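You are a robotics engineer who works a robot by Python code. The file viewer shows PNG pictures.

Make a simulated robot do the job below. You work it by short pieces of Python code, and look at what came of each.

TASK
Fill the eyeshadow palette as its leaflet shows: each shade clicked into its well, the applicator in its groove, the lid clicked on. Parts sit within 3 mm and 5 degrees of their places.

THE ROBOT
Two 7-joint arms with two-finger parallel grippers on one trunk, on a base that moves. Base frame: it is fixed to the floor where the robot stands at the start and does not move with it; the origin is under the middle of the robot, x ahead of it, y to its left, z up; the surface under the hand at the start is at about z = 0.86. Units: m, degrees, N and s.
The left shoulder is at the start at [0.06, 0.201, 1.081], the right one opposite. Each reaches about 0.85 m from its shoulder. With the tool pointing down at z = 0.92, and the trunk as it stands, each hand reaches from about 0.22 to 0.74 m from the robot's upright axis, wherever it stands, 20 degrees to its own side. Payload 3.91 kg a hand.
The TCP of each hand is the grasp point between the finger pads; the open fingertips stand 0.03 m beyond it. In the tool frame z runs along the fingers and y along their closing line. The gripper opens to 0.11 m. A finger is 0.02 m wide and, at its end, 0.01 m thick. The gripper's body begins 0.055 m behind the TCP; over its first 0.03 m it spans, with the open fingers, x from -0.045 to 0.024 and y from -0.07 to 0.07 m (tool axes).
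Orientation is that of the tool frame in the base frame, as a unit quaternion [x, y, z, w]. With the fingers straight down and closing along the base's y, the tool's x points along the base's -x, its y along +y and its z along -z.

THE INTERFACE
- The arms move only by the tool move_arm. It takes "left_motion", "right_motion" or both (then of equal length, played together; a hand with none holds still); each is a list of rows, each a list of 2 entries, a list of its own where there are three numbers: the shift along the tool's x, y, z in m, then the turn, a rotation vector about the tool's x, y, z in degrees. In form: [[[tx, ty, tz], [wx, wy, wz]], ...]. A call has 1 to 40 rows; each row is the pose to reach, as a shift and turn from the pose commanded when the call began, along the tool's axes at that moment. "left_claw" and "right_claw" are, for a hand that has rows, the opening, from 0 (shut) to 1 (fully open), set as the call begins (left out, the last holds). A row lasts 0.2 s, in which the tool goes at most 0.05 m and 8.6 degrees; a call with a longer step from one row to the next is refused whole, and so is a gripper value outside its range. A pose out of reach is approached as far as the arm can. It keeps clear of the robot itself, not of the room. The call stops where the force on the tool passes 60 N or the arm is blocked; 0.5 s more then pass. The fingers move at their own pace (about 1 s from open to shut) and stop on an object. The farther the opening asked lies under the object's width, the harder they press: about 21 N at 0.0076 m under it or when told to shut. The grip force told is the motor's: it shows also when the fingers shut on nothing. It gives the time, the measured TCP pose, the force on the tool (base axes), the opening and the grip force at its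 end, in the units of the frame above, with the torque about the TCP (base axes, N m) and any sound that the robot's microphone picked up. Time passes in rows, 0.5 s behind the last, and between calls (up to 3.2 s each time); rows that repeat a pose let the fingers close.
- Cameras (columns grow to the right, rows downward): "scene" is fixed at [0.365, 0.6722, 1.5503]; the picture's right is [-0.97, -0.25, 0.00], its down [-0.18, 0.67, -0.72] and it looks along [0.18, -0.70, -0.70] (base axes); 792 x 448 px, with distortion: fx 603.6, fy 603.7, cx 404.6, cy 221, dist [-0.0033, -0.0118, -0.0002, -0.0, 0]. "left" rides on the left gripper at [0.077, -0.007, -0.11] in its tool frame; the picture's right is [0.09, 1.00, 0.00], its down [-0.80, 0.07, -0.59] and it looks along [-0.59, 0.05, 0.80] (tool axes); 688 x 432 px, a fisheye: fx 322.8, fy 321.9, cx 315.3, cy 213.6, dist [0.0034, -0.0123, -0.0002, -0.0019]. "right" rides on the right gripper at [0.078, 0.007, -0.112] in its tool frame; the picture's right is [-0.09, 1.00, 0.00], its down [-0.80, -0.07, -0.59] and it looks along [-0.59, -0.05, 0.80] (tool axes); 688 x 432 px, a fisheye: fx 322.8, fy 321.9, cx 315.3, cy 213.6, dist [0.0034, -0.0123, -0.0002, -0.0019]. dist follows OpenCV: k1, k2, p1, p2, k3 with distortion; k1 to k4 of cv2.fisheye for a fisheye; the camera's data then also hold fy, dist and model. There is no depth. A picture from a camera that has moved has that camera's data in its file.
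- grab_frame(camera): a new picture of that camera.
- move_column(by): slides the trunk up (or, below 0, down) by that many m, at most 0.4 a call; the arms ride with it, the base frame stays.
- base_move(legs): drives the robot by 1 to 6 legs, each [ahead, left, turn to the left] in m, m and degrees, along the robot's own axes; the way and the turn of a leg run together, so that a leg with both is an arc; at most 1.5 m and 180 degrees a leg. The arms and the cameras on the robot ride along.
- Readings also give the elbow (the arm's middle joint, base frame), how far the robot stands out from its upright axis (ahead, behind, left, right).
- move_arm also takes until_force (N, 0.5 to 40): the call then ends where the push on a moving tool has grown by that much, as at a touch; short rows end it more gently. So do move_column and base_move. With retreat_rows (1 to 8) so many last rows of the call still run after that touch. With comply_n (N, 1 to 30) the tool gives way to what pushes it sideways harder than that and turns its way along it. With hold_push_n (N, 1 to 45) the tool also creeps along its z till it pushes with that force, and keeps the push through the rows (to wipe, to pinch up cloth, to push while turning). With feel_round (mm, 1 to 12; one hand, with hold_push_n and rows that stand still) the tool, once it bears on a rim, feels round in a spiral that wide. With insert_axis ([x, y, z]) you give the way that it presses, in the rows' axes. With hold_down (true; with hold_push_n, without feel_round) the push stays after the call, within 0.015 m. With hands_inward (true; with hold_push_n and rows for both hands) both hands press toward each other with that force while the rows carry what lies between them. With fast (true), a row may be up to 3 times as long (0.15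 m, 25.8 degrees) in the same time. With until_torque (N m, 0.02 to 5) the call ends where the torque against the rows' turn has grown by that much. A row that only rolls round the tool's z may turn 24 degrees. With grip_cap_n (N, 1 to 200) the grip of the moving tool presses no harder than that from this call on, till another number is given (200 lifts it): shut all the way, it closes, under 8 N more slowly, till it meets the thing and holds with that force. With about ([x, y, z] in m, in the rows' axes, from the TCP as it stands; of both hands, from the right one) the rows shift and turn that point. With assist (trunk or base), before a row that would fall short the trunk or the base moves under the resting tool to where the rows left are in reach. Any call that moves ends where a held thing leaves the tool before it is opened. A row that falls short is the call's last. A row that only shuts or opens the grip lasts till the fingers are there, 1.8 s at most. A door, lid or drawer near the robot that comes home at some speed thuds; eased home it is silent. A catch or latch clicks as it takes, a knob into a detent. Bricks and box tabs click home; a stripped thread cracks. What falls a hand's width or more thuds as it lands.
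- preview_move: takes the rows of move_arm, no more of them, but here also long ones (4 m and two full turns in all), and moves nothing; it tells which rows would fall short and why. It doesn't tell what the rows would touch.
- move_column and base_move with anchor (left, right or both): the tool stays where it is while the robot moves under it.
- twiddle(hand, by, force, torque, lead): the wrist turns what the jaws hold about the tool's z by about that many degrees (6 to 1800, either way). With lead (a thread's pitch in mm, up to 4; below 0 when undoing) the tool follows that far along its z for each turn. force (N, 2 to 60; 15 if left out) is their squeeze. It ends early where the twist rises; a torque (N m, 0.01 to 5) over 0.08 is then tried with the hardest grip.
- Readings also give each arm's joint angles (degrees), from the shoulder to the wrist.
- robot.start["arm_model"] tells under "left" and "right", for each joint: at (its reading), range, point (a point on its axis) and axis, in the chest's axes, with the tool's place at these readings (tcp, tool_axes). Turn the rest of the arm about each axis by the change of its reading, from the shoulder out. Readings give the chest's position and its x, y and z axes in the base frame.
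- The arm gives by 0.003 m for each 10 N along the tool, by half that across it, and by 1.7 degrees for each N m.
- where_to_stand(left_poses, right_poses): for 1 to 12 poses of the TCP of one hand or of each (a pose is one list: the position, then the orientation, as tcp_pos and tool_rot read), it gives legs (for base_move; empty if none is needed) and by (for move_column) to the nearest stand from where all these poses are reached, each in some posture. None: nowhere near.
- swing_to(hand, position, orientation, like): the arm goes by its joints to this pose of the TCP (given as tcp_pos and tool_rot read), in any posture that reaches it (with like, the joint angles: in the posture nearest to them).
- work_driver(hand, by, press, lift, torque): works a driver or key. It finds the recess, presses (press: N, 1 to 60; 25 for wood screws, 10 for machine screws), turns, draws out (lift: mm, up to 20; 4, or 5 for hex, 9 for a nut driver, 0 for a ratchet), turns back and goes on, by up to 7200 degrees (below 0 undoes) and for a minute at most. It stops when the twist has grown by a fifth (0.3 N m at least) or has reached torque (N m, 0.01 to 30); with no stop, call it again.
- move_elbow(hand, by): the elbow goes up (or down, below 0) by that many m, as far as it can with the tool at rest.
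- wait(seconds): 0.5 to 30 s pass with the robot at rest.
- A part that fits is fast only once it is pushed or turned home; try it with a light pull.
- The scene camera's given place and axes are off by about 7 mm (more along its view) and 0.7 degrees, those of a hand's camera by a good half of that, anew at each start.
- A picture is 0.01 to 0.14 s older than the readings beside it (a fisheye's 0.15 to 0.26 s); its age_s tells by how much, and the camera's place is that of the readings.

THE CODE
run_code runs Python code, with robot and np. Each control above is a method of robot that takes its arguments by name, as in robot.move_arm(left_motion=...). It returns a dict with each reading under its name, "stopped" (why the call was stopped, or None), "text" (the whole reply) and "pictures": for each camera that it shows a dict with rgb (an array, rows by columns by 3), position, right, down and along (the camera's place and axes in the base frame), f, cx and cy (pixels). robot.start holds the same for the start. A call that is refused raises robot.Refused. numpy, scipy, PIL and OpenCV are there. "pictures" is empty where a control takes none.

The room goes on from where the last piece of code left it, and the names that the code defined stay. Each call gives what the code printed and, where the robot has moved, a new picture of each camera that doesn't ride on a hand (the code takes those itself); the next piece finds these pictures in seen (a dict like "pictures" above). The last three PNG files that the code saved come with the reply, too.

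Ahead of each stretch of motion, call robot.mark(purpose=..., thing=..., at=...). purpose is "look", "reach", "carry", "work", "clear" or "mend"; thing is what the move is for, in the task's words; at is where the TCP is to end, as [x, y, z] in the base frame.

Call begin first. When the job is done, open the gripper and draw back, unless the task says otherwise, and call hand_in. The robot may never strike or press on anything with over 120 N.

Request:
begin()

```text
The code runs in /workdir/runs/start0.
time: 0.0
left_tcp_pos: [0.3739, 0.3119, 1.1118]
left_tool_rot: [0.0, 1.0, 0.0, -0.001]
left_contact_force: [0.1, -0.6, -0.4]
left_moment: [0.02, 0.02, -0.01]
left_grip_width: 0.1102
left_grasp_force: 0.0
left_joint angles: [4.6, 1.8, 0.5, 102.6, -20.7, 75.0, 1.2]
left_elbow: [0.0701, 0.3174, 1.3986]
right_tcp_pos: [0.3737, -0.0543, 1.1226]
right_tool_rot: [0.0, 1.0, 0.0, 0.001]
right_contact_force: [0.6, 0.0, 0.3]
right_moment: [0.0, 0.01, 0.01]
right_grip_width: 0.1098
right_grasp_force: 0.1
right_joint angles: [-38.0, 18.0, -3.1, 98.8, -15.9, 75.6, 40.6]
right_elbow: [0.1416, -0.2528, 1.4046]
trunk travel left (down, up): [-0.525, 0.065]
robot x, y, heading: [-0.0006, -0.0006, -0.1]
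stands out: [0.426, 0.287, 0.382, 0.32]
chest position: [0.0012, -0.0, 1.0819]
chest axes: [[1.0, 0.0, -0.0013], [0.0, 1.0, -0.0005], [0.0013, 0.0005, 1.0]]
at 0 s; pictures: scene
```

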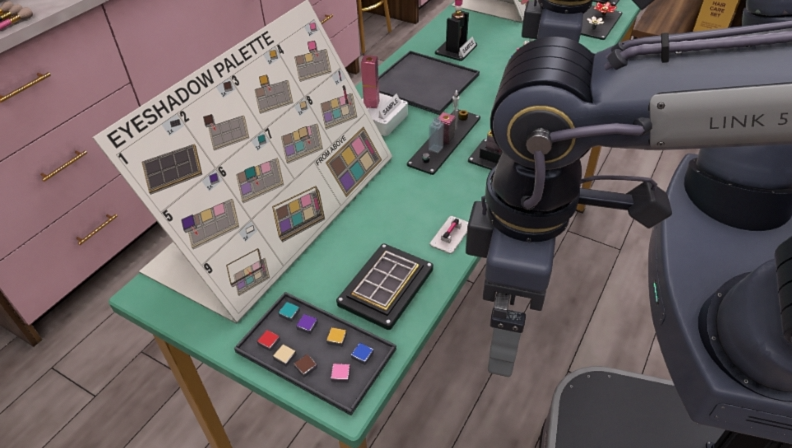

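```python
import numpy as np, cv2
from PIL import Image
print(robot.start.keys())
for k,v in robot.start.items():
    if k not in('pictures','text'): print(k,v)
P={}
for c in ['scene','left','right']:
    r=robot.grab_frame(camera=c)
    p=r['pictures'][c]
    P[c]=p
    print(c,{k:v for k,v in p.items() if k!='rgb'})
Image.fromarray(P['scene']['rgb']).resize((792*2,448*2),Image.LANCZOS).save('s.png')
Image.fromarray(P['left']['rgb']).resize((688*2,432*2),Image.LANCZOS).save('l.png')
Image.fromarray(P['right']['rgb']).resize((688*2,432*2),Image.LANCZOS).save('r.png')
```

```text
dict_keys(['stopped', 'text', 'time', 'left_tcp_pos', 'left_tool_rot', 'left_contact_force', 'left_moment', 'left_grip_width', 'left_grasp_force', 'left_joint angles', 'left_elbow', 'right_tcp_pos', 'right_tool_rot', 'right_contact_force', 'right_moment', 'right_grip_width', 'right_grasp_force', 'right_joint angles', 'right_elbow', 'trunk travel left (down, up)', 'robot x, y, heading', 'stands out', 'chest position', 'chest axes', 'pictures', 'arm_model'])
stopped None
time 0.0
left_tcp_pos [0.3739, 0.3119, 1.1118]
left_tool_rot [0.0, 1.0, 0.0, -0.001]
left_contact_force [0.1, -0.6, -0.4]
left_moment [0.02, 0.02, -0.01]
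left_grip_width 0.1102
left_grasp_force 0.0
left_joint angles [4.6, 1.8, 0.5, 102.6, -20.7, 75.0, 1.2]
left_elbow [0.0701, 0.3174, 1.3986]
right_tcp_pos [0.3737, -0.0543, 1.1226]
right_tool_rot [0.0, 1.0, 0.0, 0.001]
right_contact_force [0.6, 0.0, 0.3]
right_moment [0.0, 0.01, 0.01]
right_grip_width 0.1098
right_grasp_force 0.1
right_joint angles [-38.0, 18.0, -3.1, 98.8, -15.9, 75.6, 40.6]
right_elbow [0.1416, -0.2528, 1.4046]
trunk travel left (down, up) [-0.525, 0.065]
robot x, y, heading [-0.0006, -0.0006, -0.1]
stands out [0.426, 0.287, 0.382, 0.32]
chest position [0.0012, -0.0, 1.0819]
chest axes [[1.0, 0.0, -0.0013], [0.0, 1.0, -0.0005], [0.0013, 0.0005, 1.0]]
arm_model {'left': {'at': [4.63, 1.81, 0.5, 102.63, -20.75, 75.03, 1.19], 'range': [[-129.0, 129.0], [-84.0, 118.0], [-147.0, 147.0], [2.0, 152.0], [-164.0, 164.0], [-115.0, 115.0], [-172.0, 172.0]], 'point': [[0.0588, 0.1457, -0.1508], [0.0586, 0.2008, 0.0004], [0.0617, 0.2358, 0.0955], [0.0689, 0.3173, 0.3175], [0.1653, 0.3153, 0.2919], [0.3703, 0.3111, 0.2374], [0.3704, 0.3111, 0.1674]], 'axis': [[-0.0012, 0.3424, 0.9396], [-0.0803, 0.9365, -0.3414], [-0.0303, -0.3446, -0.9383], [-0.0716, 0.937, -0.3419], [-0.9663, 0.0199, 0.2569], [0.0207, 0.9998, 0.0005], [-0.0015, -0.0005, 1.0]], 'slides': [False, False, False, False, False, False, False], 'tcp': [0.3706, 0.3112, 0.0324], 'tool_axes': [[-1.0, 0.0001, -0.0015], [0.0, 1.0, 0.0005], [0.0015, 0.0005, -1.0]]}, 'right': {'at': [-38.0, 17.96, -3.09, 98.8, -15.9, 75.58, 40.62], 'range': [[-129.0, 129.0], [-84.0, 118.0], [-147.0, 147.0], [2.0, 152.0], [-164.0, 164.0], [-115.0, 115.0], [-172.0, 172.0]], 'point': [[0.0588, -0.1467, -0.151], [0.0586, -0.202, 0.0002], [0.0831, -0.217, 0.0974], [0.1403, -0.2521, 0.3243], [0.2138, -0.1892, 0.2996], [0.3698, -0.0554,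 0.2471], [0.37, -0.0554, 0.1771]], 'axis': [[0.0012, 0.3434, -0.9392], [-0.616, 0.7401, 0.2698], [0.2417, -0.1484, 0.9589], [-0.5748, 0.7743, 0.2647], [0.7356, 0.6306, -0.2474], [-0.651, 0.7591, -0.0007], [0.0017, 0.0005, -1.0]], 'slides': [False, False, False, False, False, False, False], 'tcp': [0.3702, -0.0553, 0.0421], 'tool_axes': [[-1.0, 0.0001, -0.0017], [0.0001, 1.0, 0.0005], [0.0017, 0.0005, -1.0]]}}
scene {'position': array([0.365 , 0.6722, 1.5503]), 'right': array([-0.967 , -0.2546,  0.    ]), 'down': array([-0.177 ,  0.6723, -0.7188]), 'along': array([ 0.183 , -0.6952, -0.6952]), 'f': 603.6, 'cx': 404.6, 'cy': 221.0, 'fy': 603.7, 'dist': array([-0.0033, -0.0118, -0.0002, -0.    ,  0.    ]), 'model': 'radial', 'age_s': 0.114}
left {'position': array([0.2962, 0.3058, 1.2208]), 'right': array([-8.790e-02,  9.961e-01, -7.000e-04]), 'down': array([0.8014, 0.0712, 0.5939]), 'along': array([ 0.5916,  0.0517, -0.8046]), 'f': 322.8, 'cx': 315.3, 'cy': 213.6, 'fy': 321.9, 'dist': array([ 0.0034, -0.0123, -0.0002, -0.0019]), 'model': 'fisheye', 'age_s': 0.199}
right {'position': array([ 0.2961, -0.0475,  1.2341]), 'right': array([ 0.0894,  0.996 , -0.0014]), 'down': array([ 0.8009, -0.071 ,  0.5947]), 'along': array([ 0.5922, -0.0543, -0.804 ]), 'f': 322.8, 'cx': 315.3, 'cy': 213.6, 'fy': 321.9, 'dist': array([ 0.0034, -0.0123, -0.0002, -0.0019]), 'model': 'fisheye', 'age_s': 0.198}
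at 0 s; pictures: s.png, l.png, r.png
```

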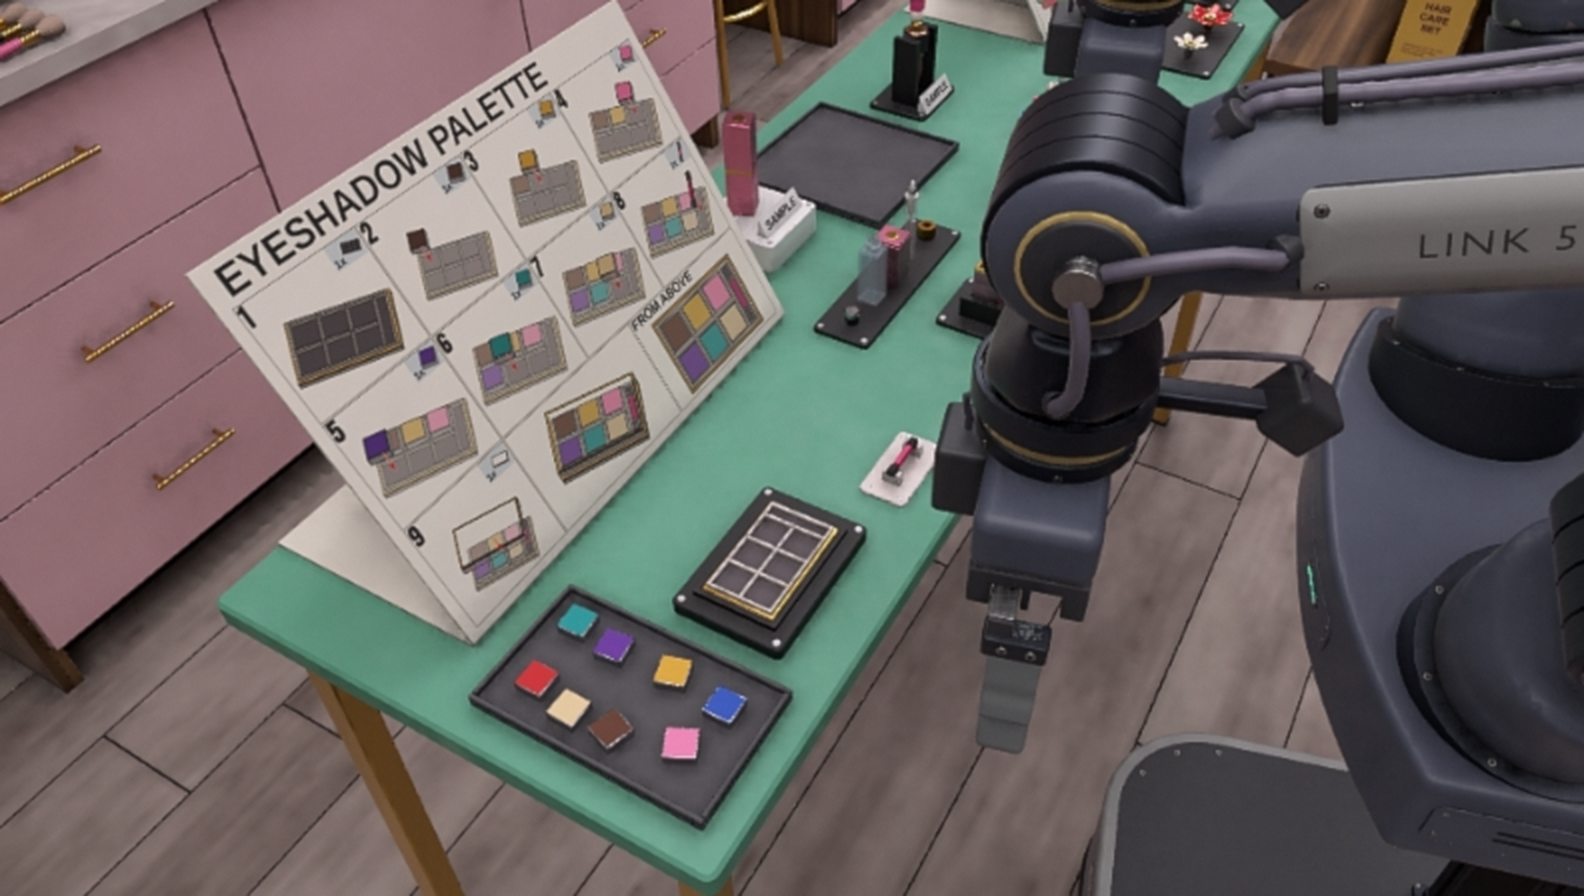

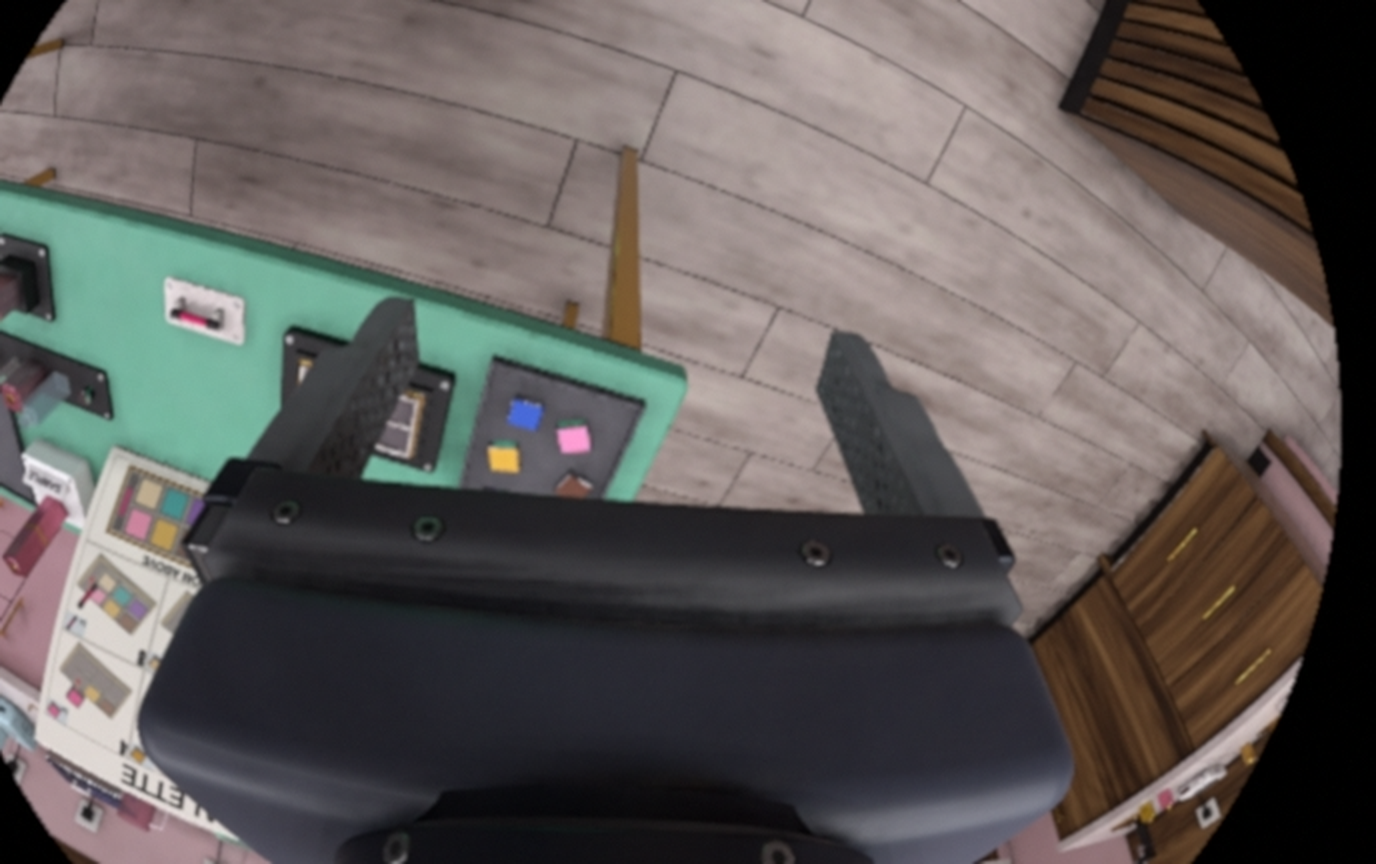

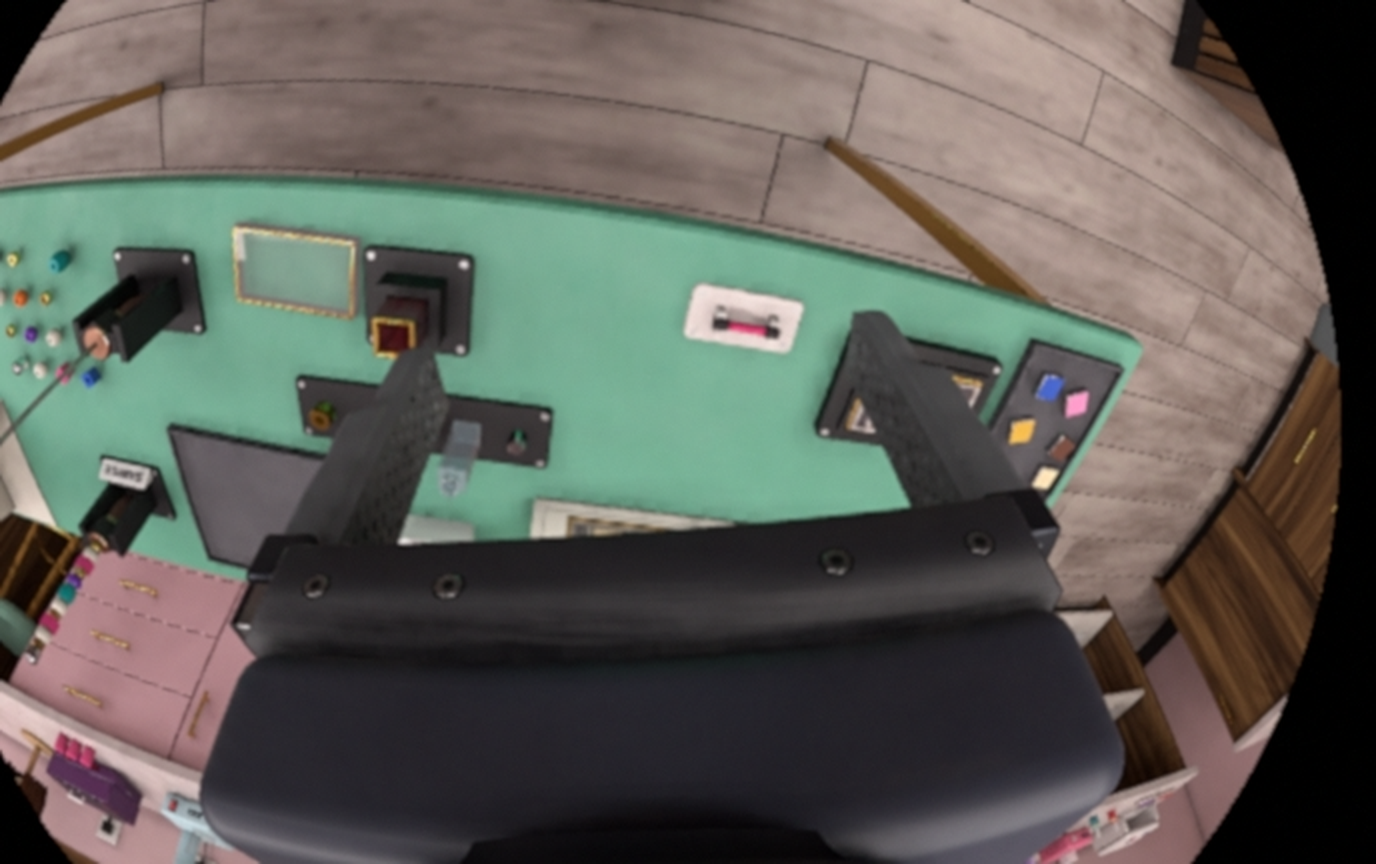

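```python
def avg(c,n=6):
    ims=[];p=None
    for i in range(n):
        p=robot.grab_frame(camera=c)['pictures'][c]; ims.append(p['rgb'].astype(np.float32))
    p=dict(p); p['rgb']=np.clip(np.mean(ims,0)+.5,0,255).astype(np.uint8); return p
def proj(p,X):
    X=np.asarray(X,float); sh=X.shape[:-1]; X=X.reshape(-1,3)-p['position']
    R=np.array([p['right'],p['down'],p['along']]); C=X@R.T
    d=p['dist']
    if p['model']=='fisheye':
        r=np.hypot(C[:,0],C[:,1]); th=np.arctan2(r,C[:,2])
        td=th*(1+d[0]*th**2+d[1]*th**4+d[2]*th**6+d[3]*th**8)
        s=td/np.maximum(r,1e-12); x=C[:,0]*s; y=C[:,1]*s
    else:
        x=C[:,0]/C[:,2]; y=C[:,1]/C[:,2]; r2=x*x+y*y
        k=1+d[0]*r2+d[1]*r2**2+d[4]*r2**3
        x,y=x*k+2*d[2]*x*y+d[3]*(r2+2*x*x), y*k+d[2]*(r2+2*y*y)+2*d[3]*x*y
    return np.stack([p['f']*x+p['cx'],p['fy']*y+p['cy']],-1).reshape(sh+(2,))
def ray(p,uv):
    uv=np.asarray(uv,float).reshape(-1,1,2)
    K=np.array([[p['f'],0,p['cx']],[0,p['fy'],p['cy']],[0,0,1]])
    if p['model']=='fisheye': n=cv2.fisheye.undistortPoints(uv,K,np.array(p['dist'],float))
    else: n=cv2.undistortPoints(uv,K,np.array(p['dist'],float))
    n=n.reshape(-1,2); R=np.array([p['right'],p['down'],p['along']])
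    d=np.c_[n,np.ones(len(n))]@R
    return d/np.linalg.norm(d,axis=1,keepdims=True)
def onz(p,uv,z):
    d=ray(p,uv); t=(z-p['position'][2])/d[:,2]
    return p['position']+d*t[:,None]
def ortho(p,x0,x1,y0,y1,z,res=0.0005,grid=0.02):
    # top view: up = +x, left=+y
    xs=np.arange(x1,x0,-res); ys=np.arange(y1,y0,-res)
    X,Y=np.meshgrid(xs,ys,indexing='ij')
    uv=proj(p,np.stack([X,Y,np.full_like(X,z)],-1)).astype(np.float32)
    im=cv2.remap(p['rgb'],uv[...,0],uv[...,1],cv2.INTER_CUBIC)
    if grid:
        for x in np.arange(np.ceil(x0/grid)*grid,x1,grid):
            r=int(round((x1-x)/res)); cv2.line(im,(0,r),(8,r),(255,255,0),1); cv2.putText(im,'%.2f'%x,(10,r+4),0,0.4,(255,255,0),1)
        for y in np.arange(np.ceil(y0/grid)*grid,y1,grid):
            c=int(round((y1-y)/res)); cv2.line(im,(c,0),(c,8),(255,255,0),1); cv2.putText(im,'%.2f'%y,(c-14,20),0,0.4,(255,255,0),1)
    return im
def save(im,n): Image.fromarray(im).save(n)
def crop(p,u0,v0,u1,v1,s=6):
    return cv2.resize(p['rgb'][v0:v1,u0:u1],None,fx=s,fy=s,interpolation=cv2.INTER_CUBIC)
S0=avg('scene',10);L0=avg('left');R0=avg('right')
src=np.float32([[93.5,136.5],[306,-1],[392,157],[236,321]])
W,H=1500,1100
M=cv2.getPerspectiveTransform(src,np.float32([[0,0],[W,0],[W,H],[0,H]]))
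save(cv2.warpPerspective(S0['rgb'],M,(W,H),flags=cv2.INTER_CUBIC),'leaf.png')
save(ortho(S0,0.3,0.75,-0.1,0.45,0.865,0.0004),'o.png')
save(ortho(R0,0.25,0.6,-0.4,0.25,0.865,0.0005,0.05),'o2.png')
```

```text
at 0 s; pictures: leaf.png, o.png, o2.png
```

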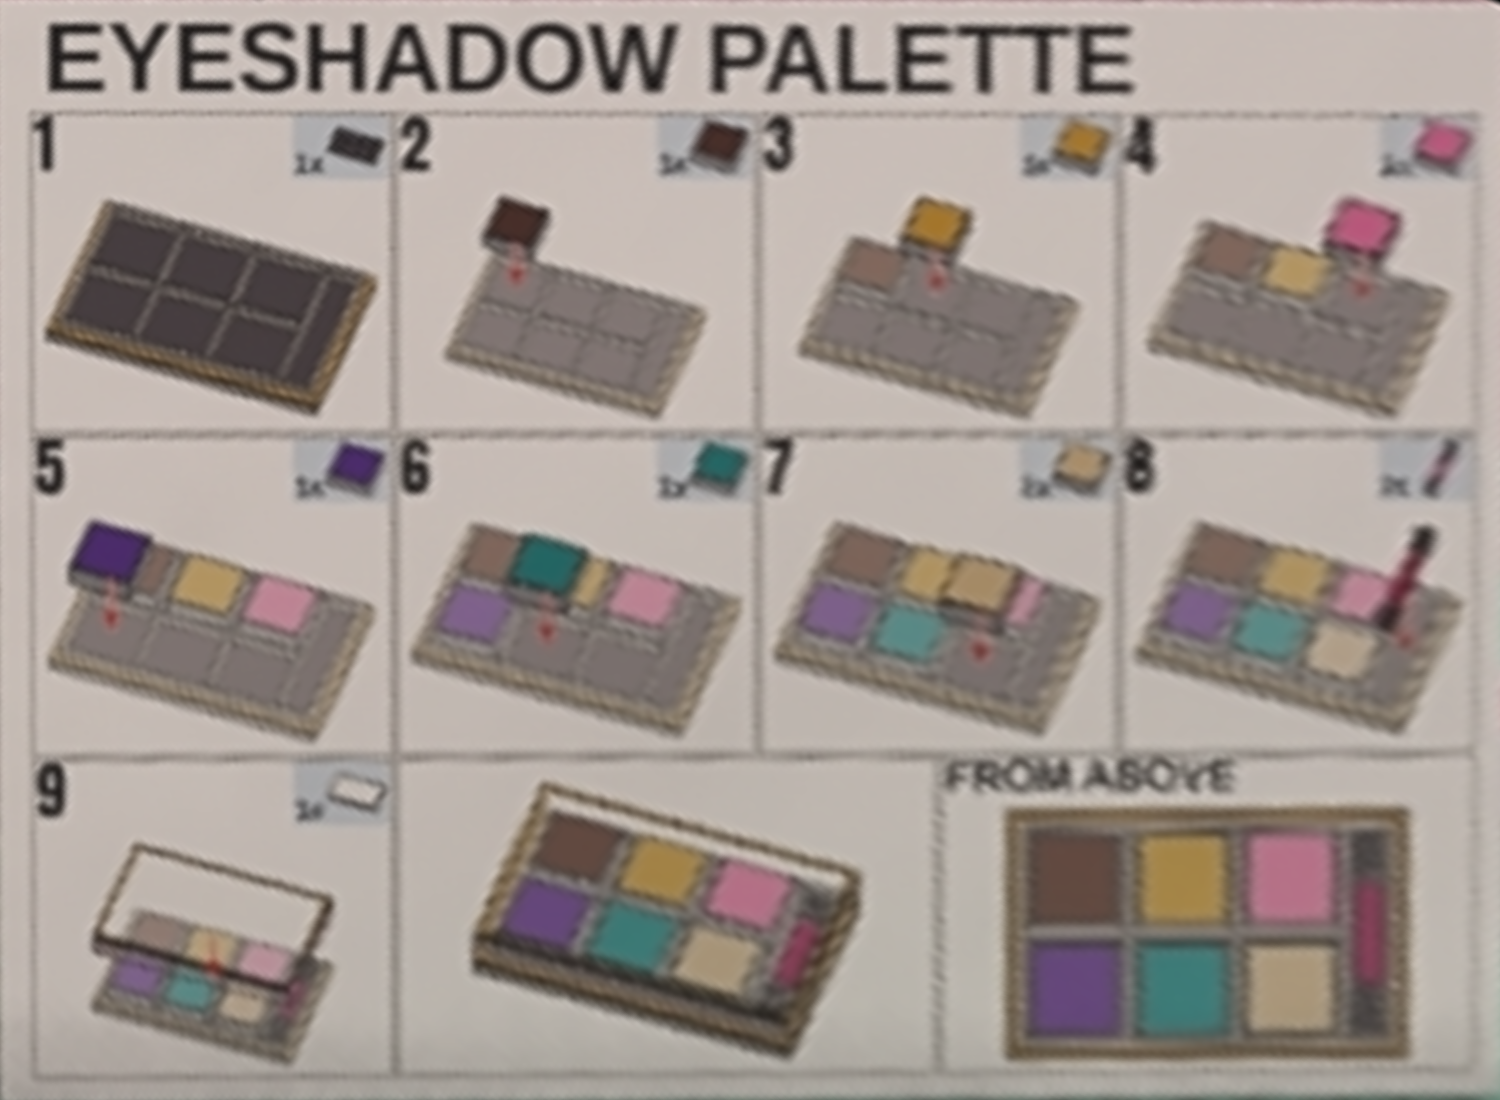

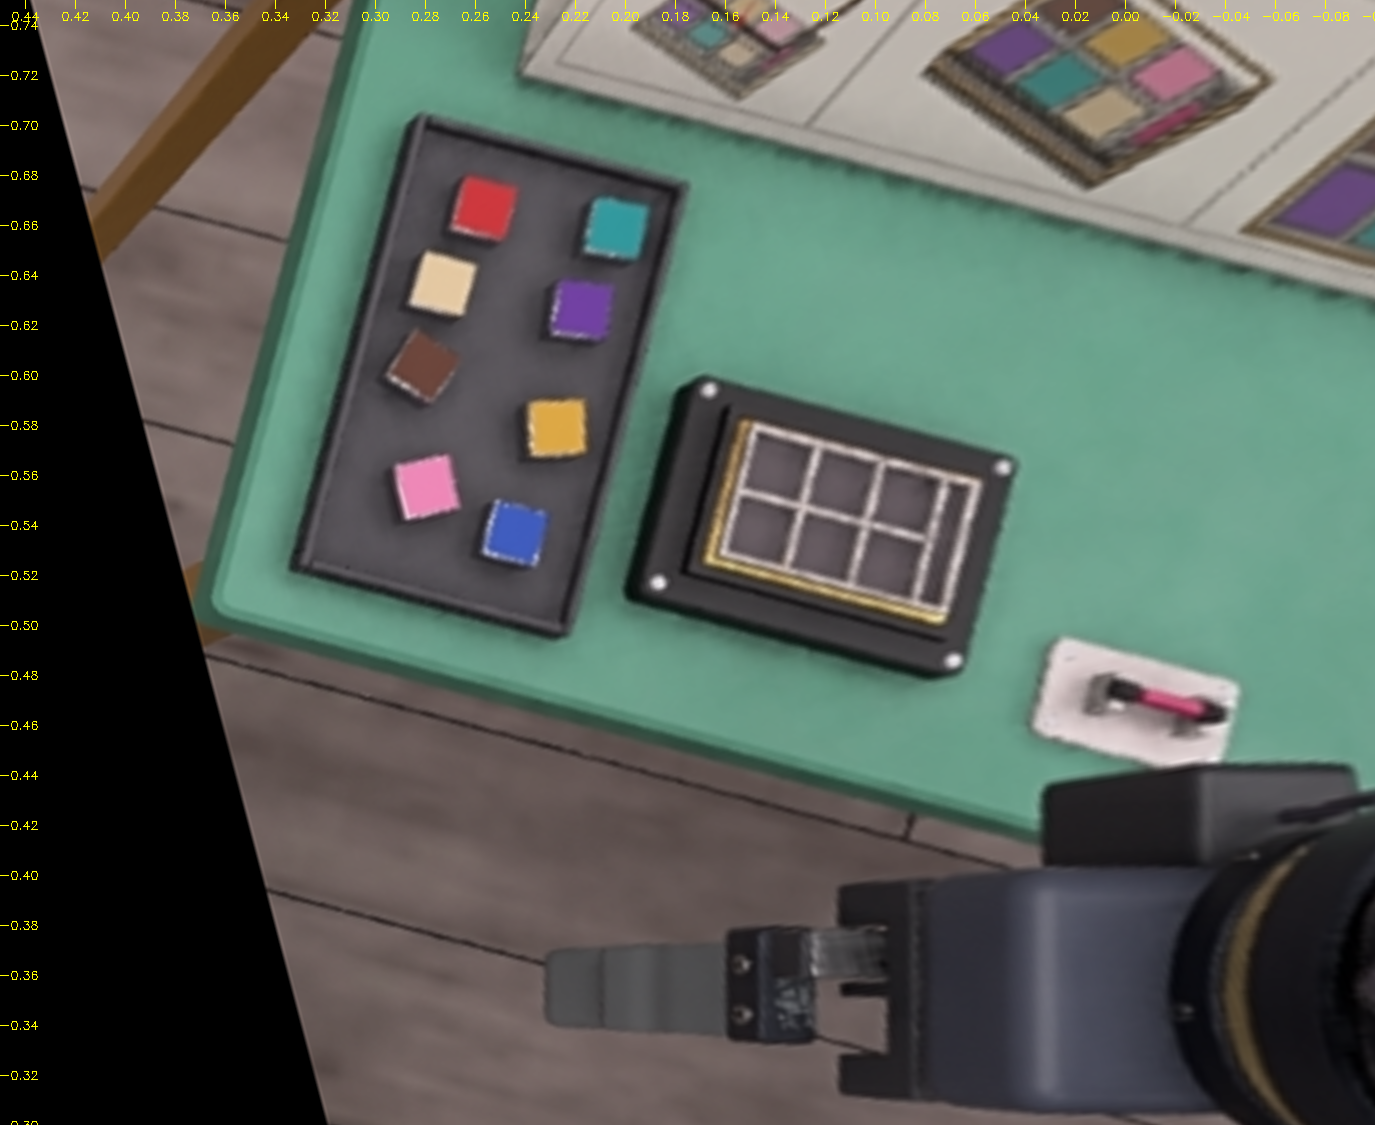

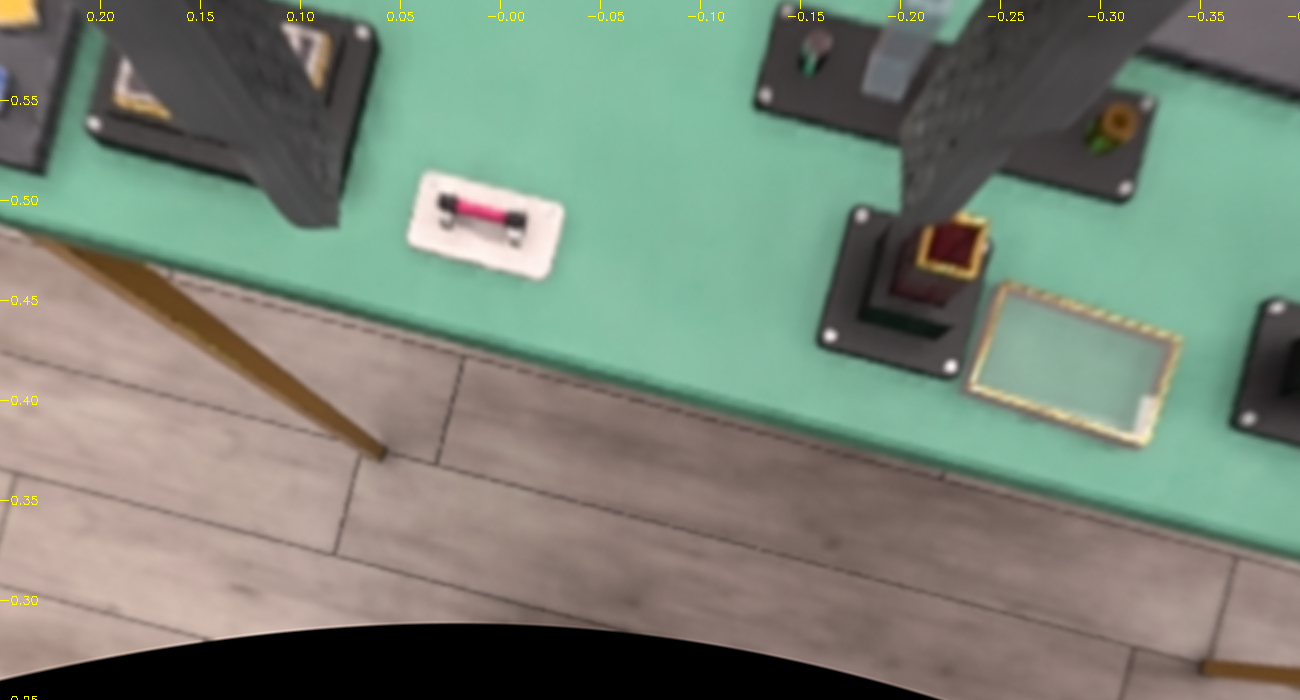

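```python
def cropg(p,u0,v0,u1,v1,s=8,g=10):
    im=cv2.resize(p['rgb'][v0:v1,u0:u1],None,fx=s,fy=s,interpolation=cv2.INTER_CUBIC)
    for u in range((u0//g+1)*g,u1,g):
        c=int((u-u0+.5)*s); cv2.line(im,(c,0),(c,8),(255,255,0),1); cv2.putText(im,str(u),(c-12,20),0,0.4,(255,255,0),1)
    for v in range((v0//g+1)*g,v1,g):
        r=int((v-v0+.5)*s); cv2.line(im,(0,r),(8,r),(255,255,0),1); cv2.putText(im,str(v),(10,r+4),0,0.4,(255,255,0),1)
    return im
save(cropg(S0,325,205,485,335,9),'a.png')
save(cropg(L0,70,130,350,260,5),'b.png')
save(cropg(R0,330,130,580,260,6),'c.png')
```

```text
at 0 s; pictures: a.png, b.png, c.png
```

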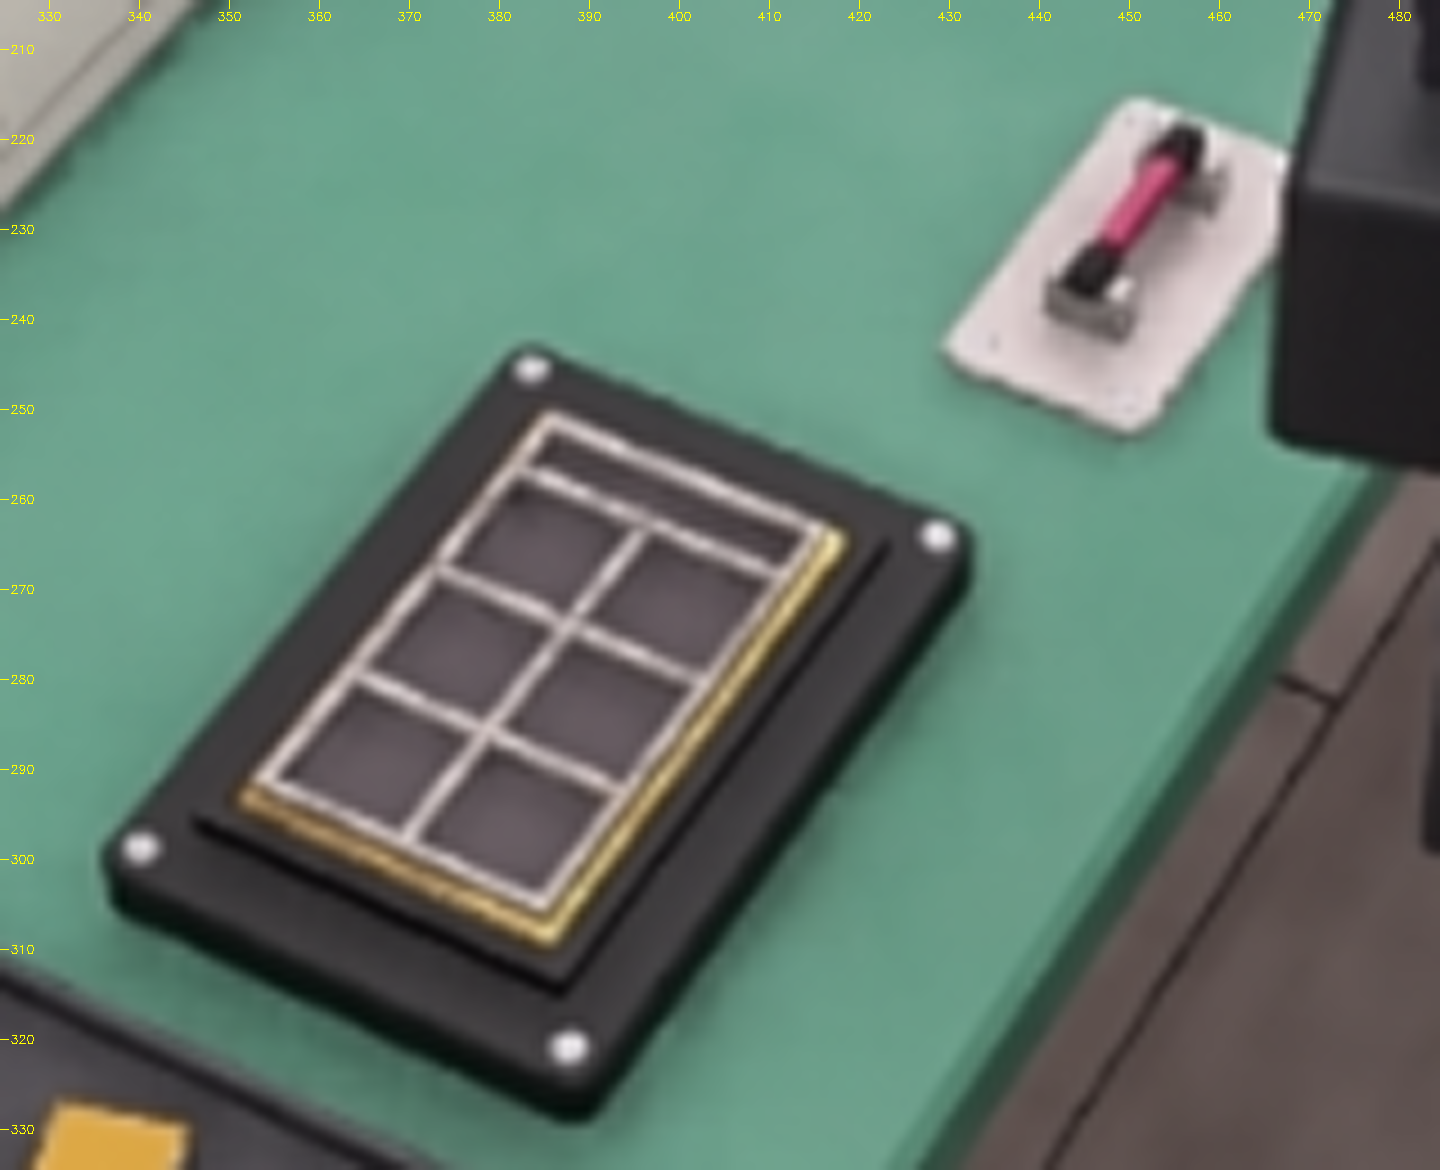

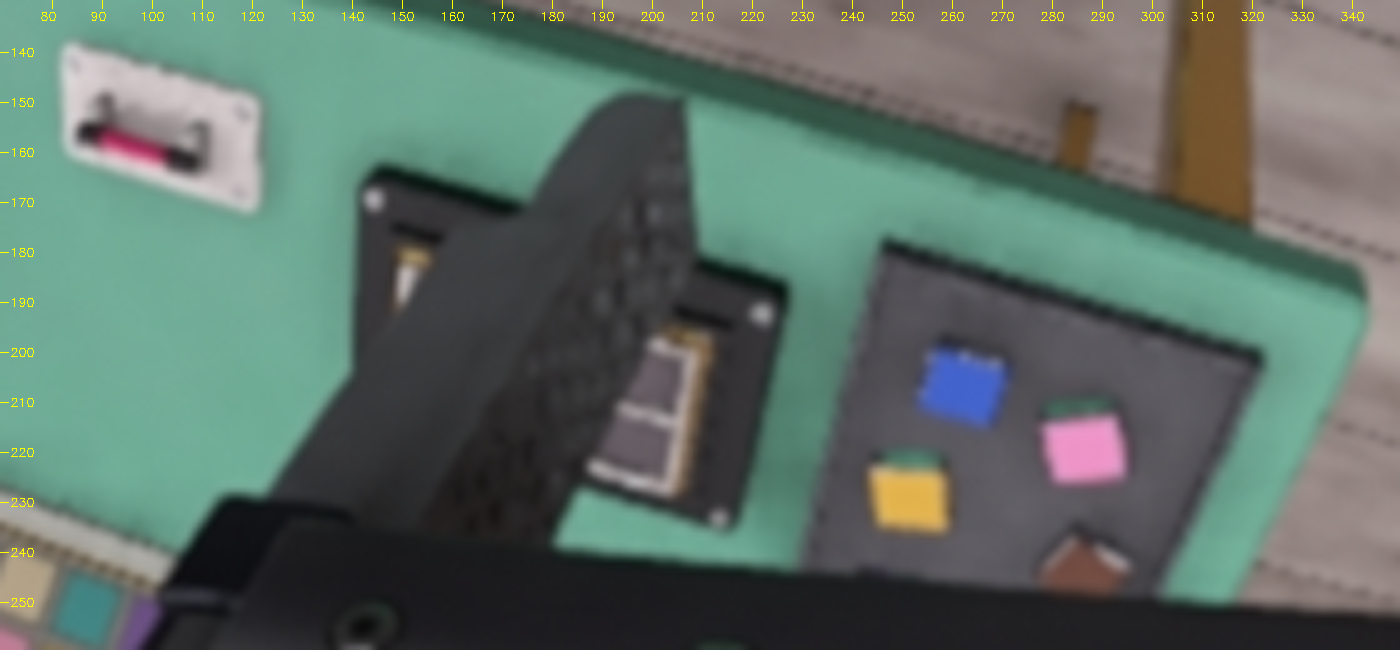

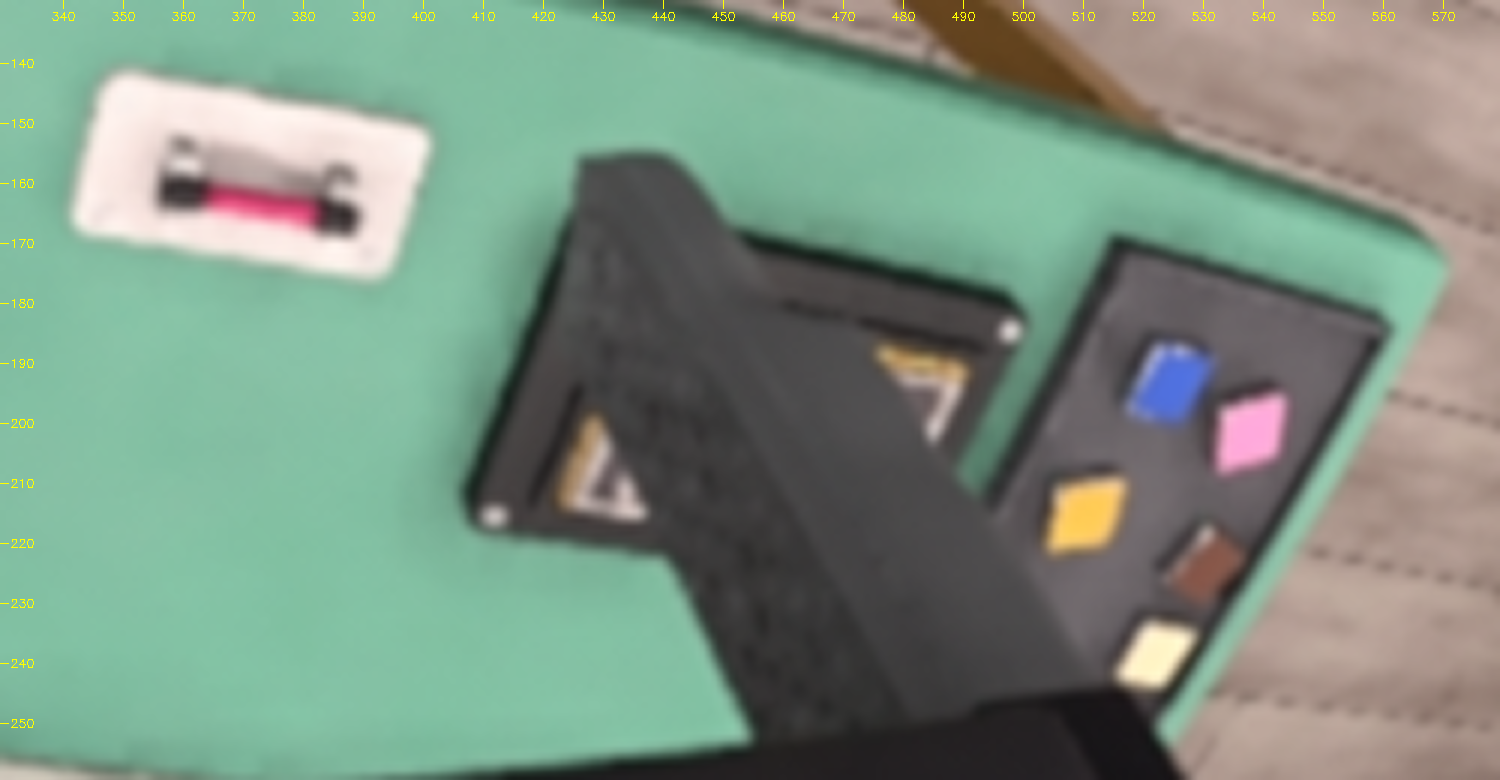

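```python
from scipy.spatial.transform import Rotation as Rot
from scipy.optimize import least_squares
from scipy import ndimage as ndi
def blobc(p,uv,rad=4,thr=None):
    u,v=int(round(uv[0])),int(round(uv[1]))
    g=p['rgb'][v-rad:v+rad+1,u-rad:u+rad+1].astype(float).min(2)
    lo=np.median(g) ; hi=g.max(); w=np.clip(g-(lo+0.3*(hi-lo)),0,None)
    lab,n=ndi.label(w>0); k=lab[np.unravel_index(np.argmax(np.where(np.hypot(*(np.mgrid[:2*rad+1,:2*rad+1]-rad))<=2,g,0)),g.shape)]
    w=w*(lab==k)
    yy,xx=np.mgrid[v-rad:v+rad+1,u-rad:u+rad+1]
    return np.array([(w*xx).sum()/w.sum(),(w*yy).sum()/w.sum()])
def colmask(p,uv,rad=16,s=6,tol=45):
    u,v=int(round(uv[0])),int(round(uv[1]))
    sub=p['rgb'][v-rad:v+rad+1,u-rad:u+rad+1]
    im=cv2.resize(sub,None,fx=s,fy=s,interpolation=cv2.INTER_CUBIC).astype(float)
    c=np.median(p['rgb'][v-2:v+3,u-2:u+3].reshape(-1,3),0)
    d=np.linalg.norm(im-c,axis=2)<tol
    lab,n=ndi.label(d); m=lab==lab[rad*s+s//2,rad*s+s//2]
    yy,xx=np.nonzero(m)
    return np.c_[(xx+.5)/s-.5+u-rad,(yy+.5)/s-.5+v-rad]
views={'S0':(S0,'scene'),'L0':(L0,'left'),'R0':(R0,'right')}
obs=[]
for n,vw,uv in [('FR','S0',(383.6,245.5)),('NR','S0',(428.7,264.1)),('FL','S0',(340.1,298.7)),('NL','S0',(387.8,320.9)),
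  ('NR','L0',(144.3,169.4)),('NL','L0',(221.8,192.2)),('FL','L0',(213.2,233)),('NL','R0',(497.7,184.6)),('FR','R0',(411.8,215.4))]:
    c=blobc(views[vw][0],uv,3); print(n,vw,c); obs.append((n,vw,c,0.3))
for n,vw,uv in [('blue','S0',(362,352)),('pink','S0',(340,371)),('gold','S0',(336,335)),('cream','S0',(284,354)),('brown','S0',(305,364)),('purple','S0',(307,323)),('teal','S0',(289,310)),('red','S0',(268,339)),
  ('blue','L0',(262,207)),('pink','L0',(286,219)),('gold','L0',(251,229)),
  ('blue','R0',(525,193)),('pink','R0',(538,201)),('gold','R0',(510,215)),('cream','R0',(522,238))]:
    c=colmask(views[vw][0],uv,tol=25 if n=='brown' else 55).mean(0); print(n,vw,c); obs.append((n,vw,c,0.5))
obs+=[('app','S0',np.array([451.2,227.6]),0.7),('app','L0',np.array([96.3,158.8]),0.7),('app','R0',np.array([373,164]),0.7)]
def corr(p,e):
    q=dict(p); R=np.array([p['right'],p['down'],p['along']]).T
    u,_,vt=np.linalg.svd(R); R=u@vt
    R2=R@Rot.from_rotvec(e[3:6]).as_matrix()
    q['position']=p['position']+R@e[:3]; q['right'],q['down'],q['along']=R2.T; return q
def tri(ps,uvs):
    A=np.zeros((3,3));b=np.zeros(3)
    for p,uv in zip(ps,uvs):
        d=ray(p,uv)[0]; M=np.eye(3)-np.outer(d,d); A+=M;b+=M@p['position']
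    return np.linalg.solve(A,b)
cams=['scene','left','right']
def BA(obs,extra=None,verbose=True):
    names=sorted({o[0] for o in obs}); names=[n for n in names if sum(o[0]==n for o in obs)>1]
    ob=[o for o in obs if o[0] in names]
    X0=[tri([views[o[1]][0] for o in ob if o[0]==n],[o[2] for o in ob if o[0]==n]) for n in names]
    sig={'scene':[.004,.004,.007]+[np.radians(.45)]*3,'left':[.0025]*3+[np.radians(.27)]*3,'right':[.0025]*3+[np.radians(.27)]*3}
    def res(x):
        E={c:x[6*i:6*i+6] for i,c in enumerate(cams)}; X=dict(zip(names,x[18:].reshape(-1,3)))
        V={k:corr(v[0],E[v[1]]) for k,v in views.items()}
        r=[(proj(V[o[1]],X[o[0]])-o[2])/o[3] for o in ob]
        r+=[E[c]/np.array(sig[c]) for c in cams]
        if extra: r.append(extra(X,E))
        return np.concatenate(r)
    s=least_squares(res,np.r_[np.zeros(18),np.ravel(X0)],x_scale=0.001)
    E={c:s.x[6*i:6*i+6] for i,c in enumerate(cams)}; X=dict(zip(names,s.x[18:].reshape(-1,3)))
    C=np.linalg.inv(s.jac.T@s.jac); sd=np.sqrt(np.diag(C))
    if verbose:
        for c in cams: print(c,np.round(E[c][:3]*1000,1),np.round(np.degrees(E[c][3:]),2))
        for i,n in enumerate(names): print(n,np.round(X[n],4),np.round(sd[18+3*i:21+3*i]*1000,1))
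        print('rms',np.sqrt(np.mean(s.fun[:2*len(ob)]**2)))
    return E,X,s,ob
def ex(X,E):
    z=np.array([X[k][2] for k in['NL','NR','FL','FR']]); z2=np.array([X[k][2] for k in['blue','pink','gold','cream']])
    return np.r_[(z-z.mean())/0.0002,(z2-z2.mean())/0.0003]
E,X,s,ob=BA(obs,ex)
```

```text
FR S0 [383.67285488 245.43672176]
NR S0 [428.78772563 263.99638989]
FL S0 [340.18711557 298.72693428]
NL S0 [387.81273502 320.88468288]
NR L0 [144.20206363 169.41129263]
NL L0 [221.9114735  192.25334886]
FL L0 [212.81498829 233.99906323]
NL R0 [497.97916667 184.79404762]
FR R0 [411.91660005 215.68958167]
blue S0 [361.68211014 351.13984131]
pink S0 [339.89592275 371.1161353 ]
gold S0 [335.95178261 334.6514455 ]
cream S0 [283.83147996 353.28159894]
brown S0 [304.30129428 362.82166213]
purple S0 [306.32880473 321.7843294 ]
teal S0 [288.25026658 309.46121241]
red S0 [267.6551145  338.08386768]
blue L0 [262.062917   207.19512944]
pink L0 [286.52797363 219.56880794]
gold L0 [251.50374394 229.34811573]
blue R0 [524.7708458  193.92549372]
pink R0 [538.00192901 201.64280203]
gold R0 [510.51357827 215.43940362]
cream R0 [522.09384121 238.73620841]
scene [-5.2  2.2 12.4] [-0.52 -1.13  0.45]
left [ 1.1  1.5 -2.3] [ 0.02  0.06 -0.26]
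right [-1.3 -2.  -0.2] [ 0.06 -0.16  0.05]
FL [0.6126 0.1803 0.8639] [3.6 2.3 4.1]
FR [0.5821 0.0665 0.8639] [3.4 2.4 4.1]
NL [0.5363 0.2006 0.8639] [3.  2.2 4.1]
NR [0.5063 0.0867 0.8639] [2.9 2.4 4.1]
app [0.4899 0.0068 0.8672] [2.9 2.6 4.3]
blue [0.5554 0.2566 0.865 ] [3.1 2.3 4.1]
cream [0.6532 0.2851 0.865 ] [3.9 2.5 4.1]
gold [0.5968 0.2406 0.865 ] [3.4 2.3 4.1]
pink [0.5732 0.2914 0.865 ] [3.3 2.4 4.1]
rms 0.3406796151916377
at 0 s; pictures: none, as the robot has not moved
```

```python
def Rdown(yaw): return Rot.from_euler('z',yaw,degrees=True)*Rot.from_quat([0,1,0,0])
st={'last':robot.start}
def pose(h,r=None):
    r=r or st['last']; return np.array(r[h+'_tcp_pos']),Rot.from_quat(r[h+'_tool_rot'])
def yawof(R):
    y=R.apply([0,1,0]); return np.degrees(np.arctan2(-y[0],y[1]))
def torow(p0,R0,p,R):
    return [R0.inv().apply(np.array(p)-p0).tolist(),np.degrees((R0.inv()*R).as_rotvec()).tolist()]
def prev(h,ps):
    p0,R0=pose(h); rows=[torow(p0,R0,p,Rdown(y)) for p,y in ps]
    return robot.preview_move(**{h+'_motion':rows})['text']
Sc=corr(S0,E['scene']);Rc=corr(R0,E['right']);Lc=corr(L0,E['left'])
for o in obs:
    if o[1]=='S0': print(o[0],onz(Sc,o[2],0.865).round(4))
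print(prev('left',[((0.62,0.29,0.96),-35),((0.62,0.29,0.89),-35),((0.676,0.218,0.96),-9),((0.676,0.218,0.89),-9),((0.653,0.285,0.95),-14),((0.653,0.285,0.89),-14),((0.56,0.1,0.9),-15),((0.49,0.007,0.9),75),((0.55,0.09,0.9),-15)]))
print(prev('right',[((0.49,0.007,0.95),75),((0.49,0.007,0.89),75),((0.55,0.09,0.9),-15),((0.42,-0.29,0.95),75),((0.42,-0.29,0.89),75),((0.56,0.13,0.9),75)]))
save(ortho(Sc,0.45,0.75,-0.05,0.38,0.865,0.0003),'o.png')
save(ortho(Rc,0.33,0.6,-0.45,-0.1,0.86,0.0003,0.02),'o2.png')
```

```text
FR [[0.5819 0.0675 0.865 ]]
NR [[0.506  0.0872 0.865 ]]
FL [[0.612  0.1815 0.865 ]]
NL [[0.536  0.2014 0.865 ]]
blue [[0.5555 0.2564 0.865 ]]
pink [[0.5732 0.2917 0.865 ]]
gold [[0.5971 0.2404 0.865 ]]
cream [[0.6534 0.2851 0.865 ]]
brown [[0.6219 0.2918 0.865 ]]
purple [[0.6436 0.2306 0.865 ]]
teal [[0.676  0.2174 0.865 ]]
red [[0.684  0.2685 0.865 ]]
app [[0.4898 0.0045 0.865 ]]
every row is in reach
every row is in reach
at 0 s; pictures: scene, o.png, o2.png
```

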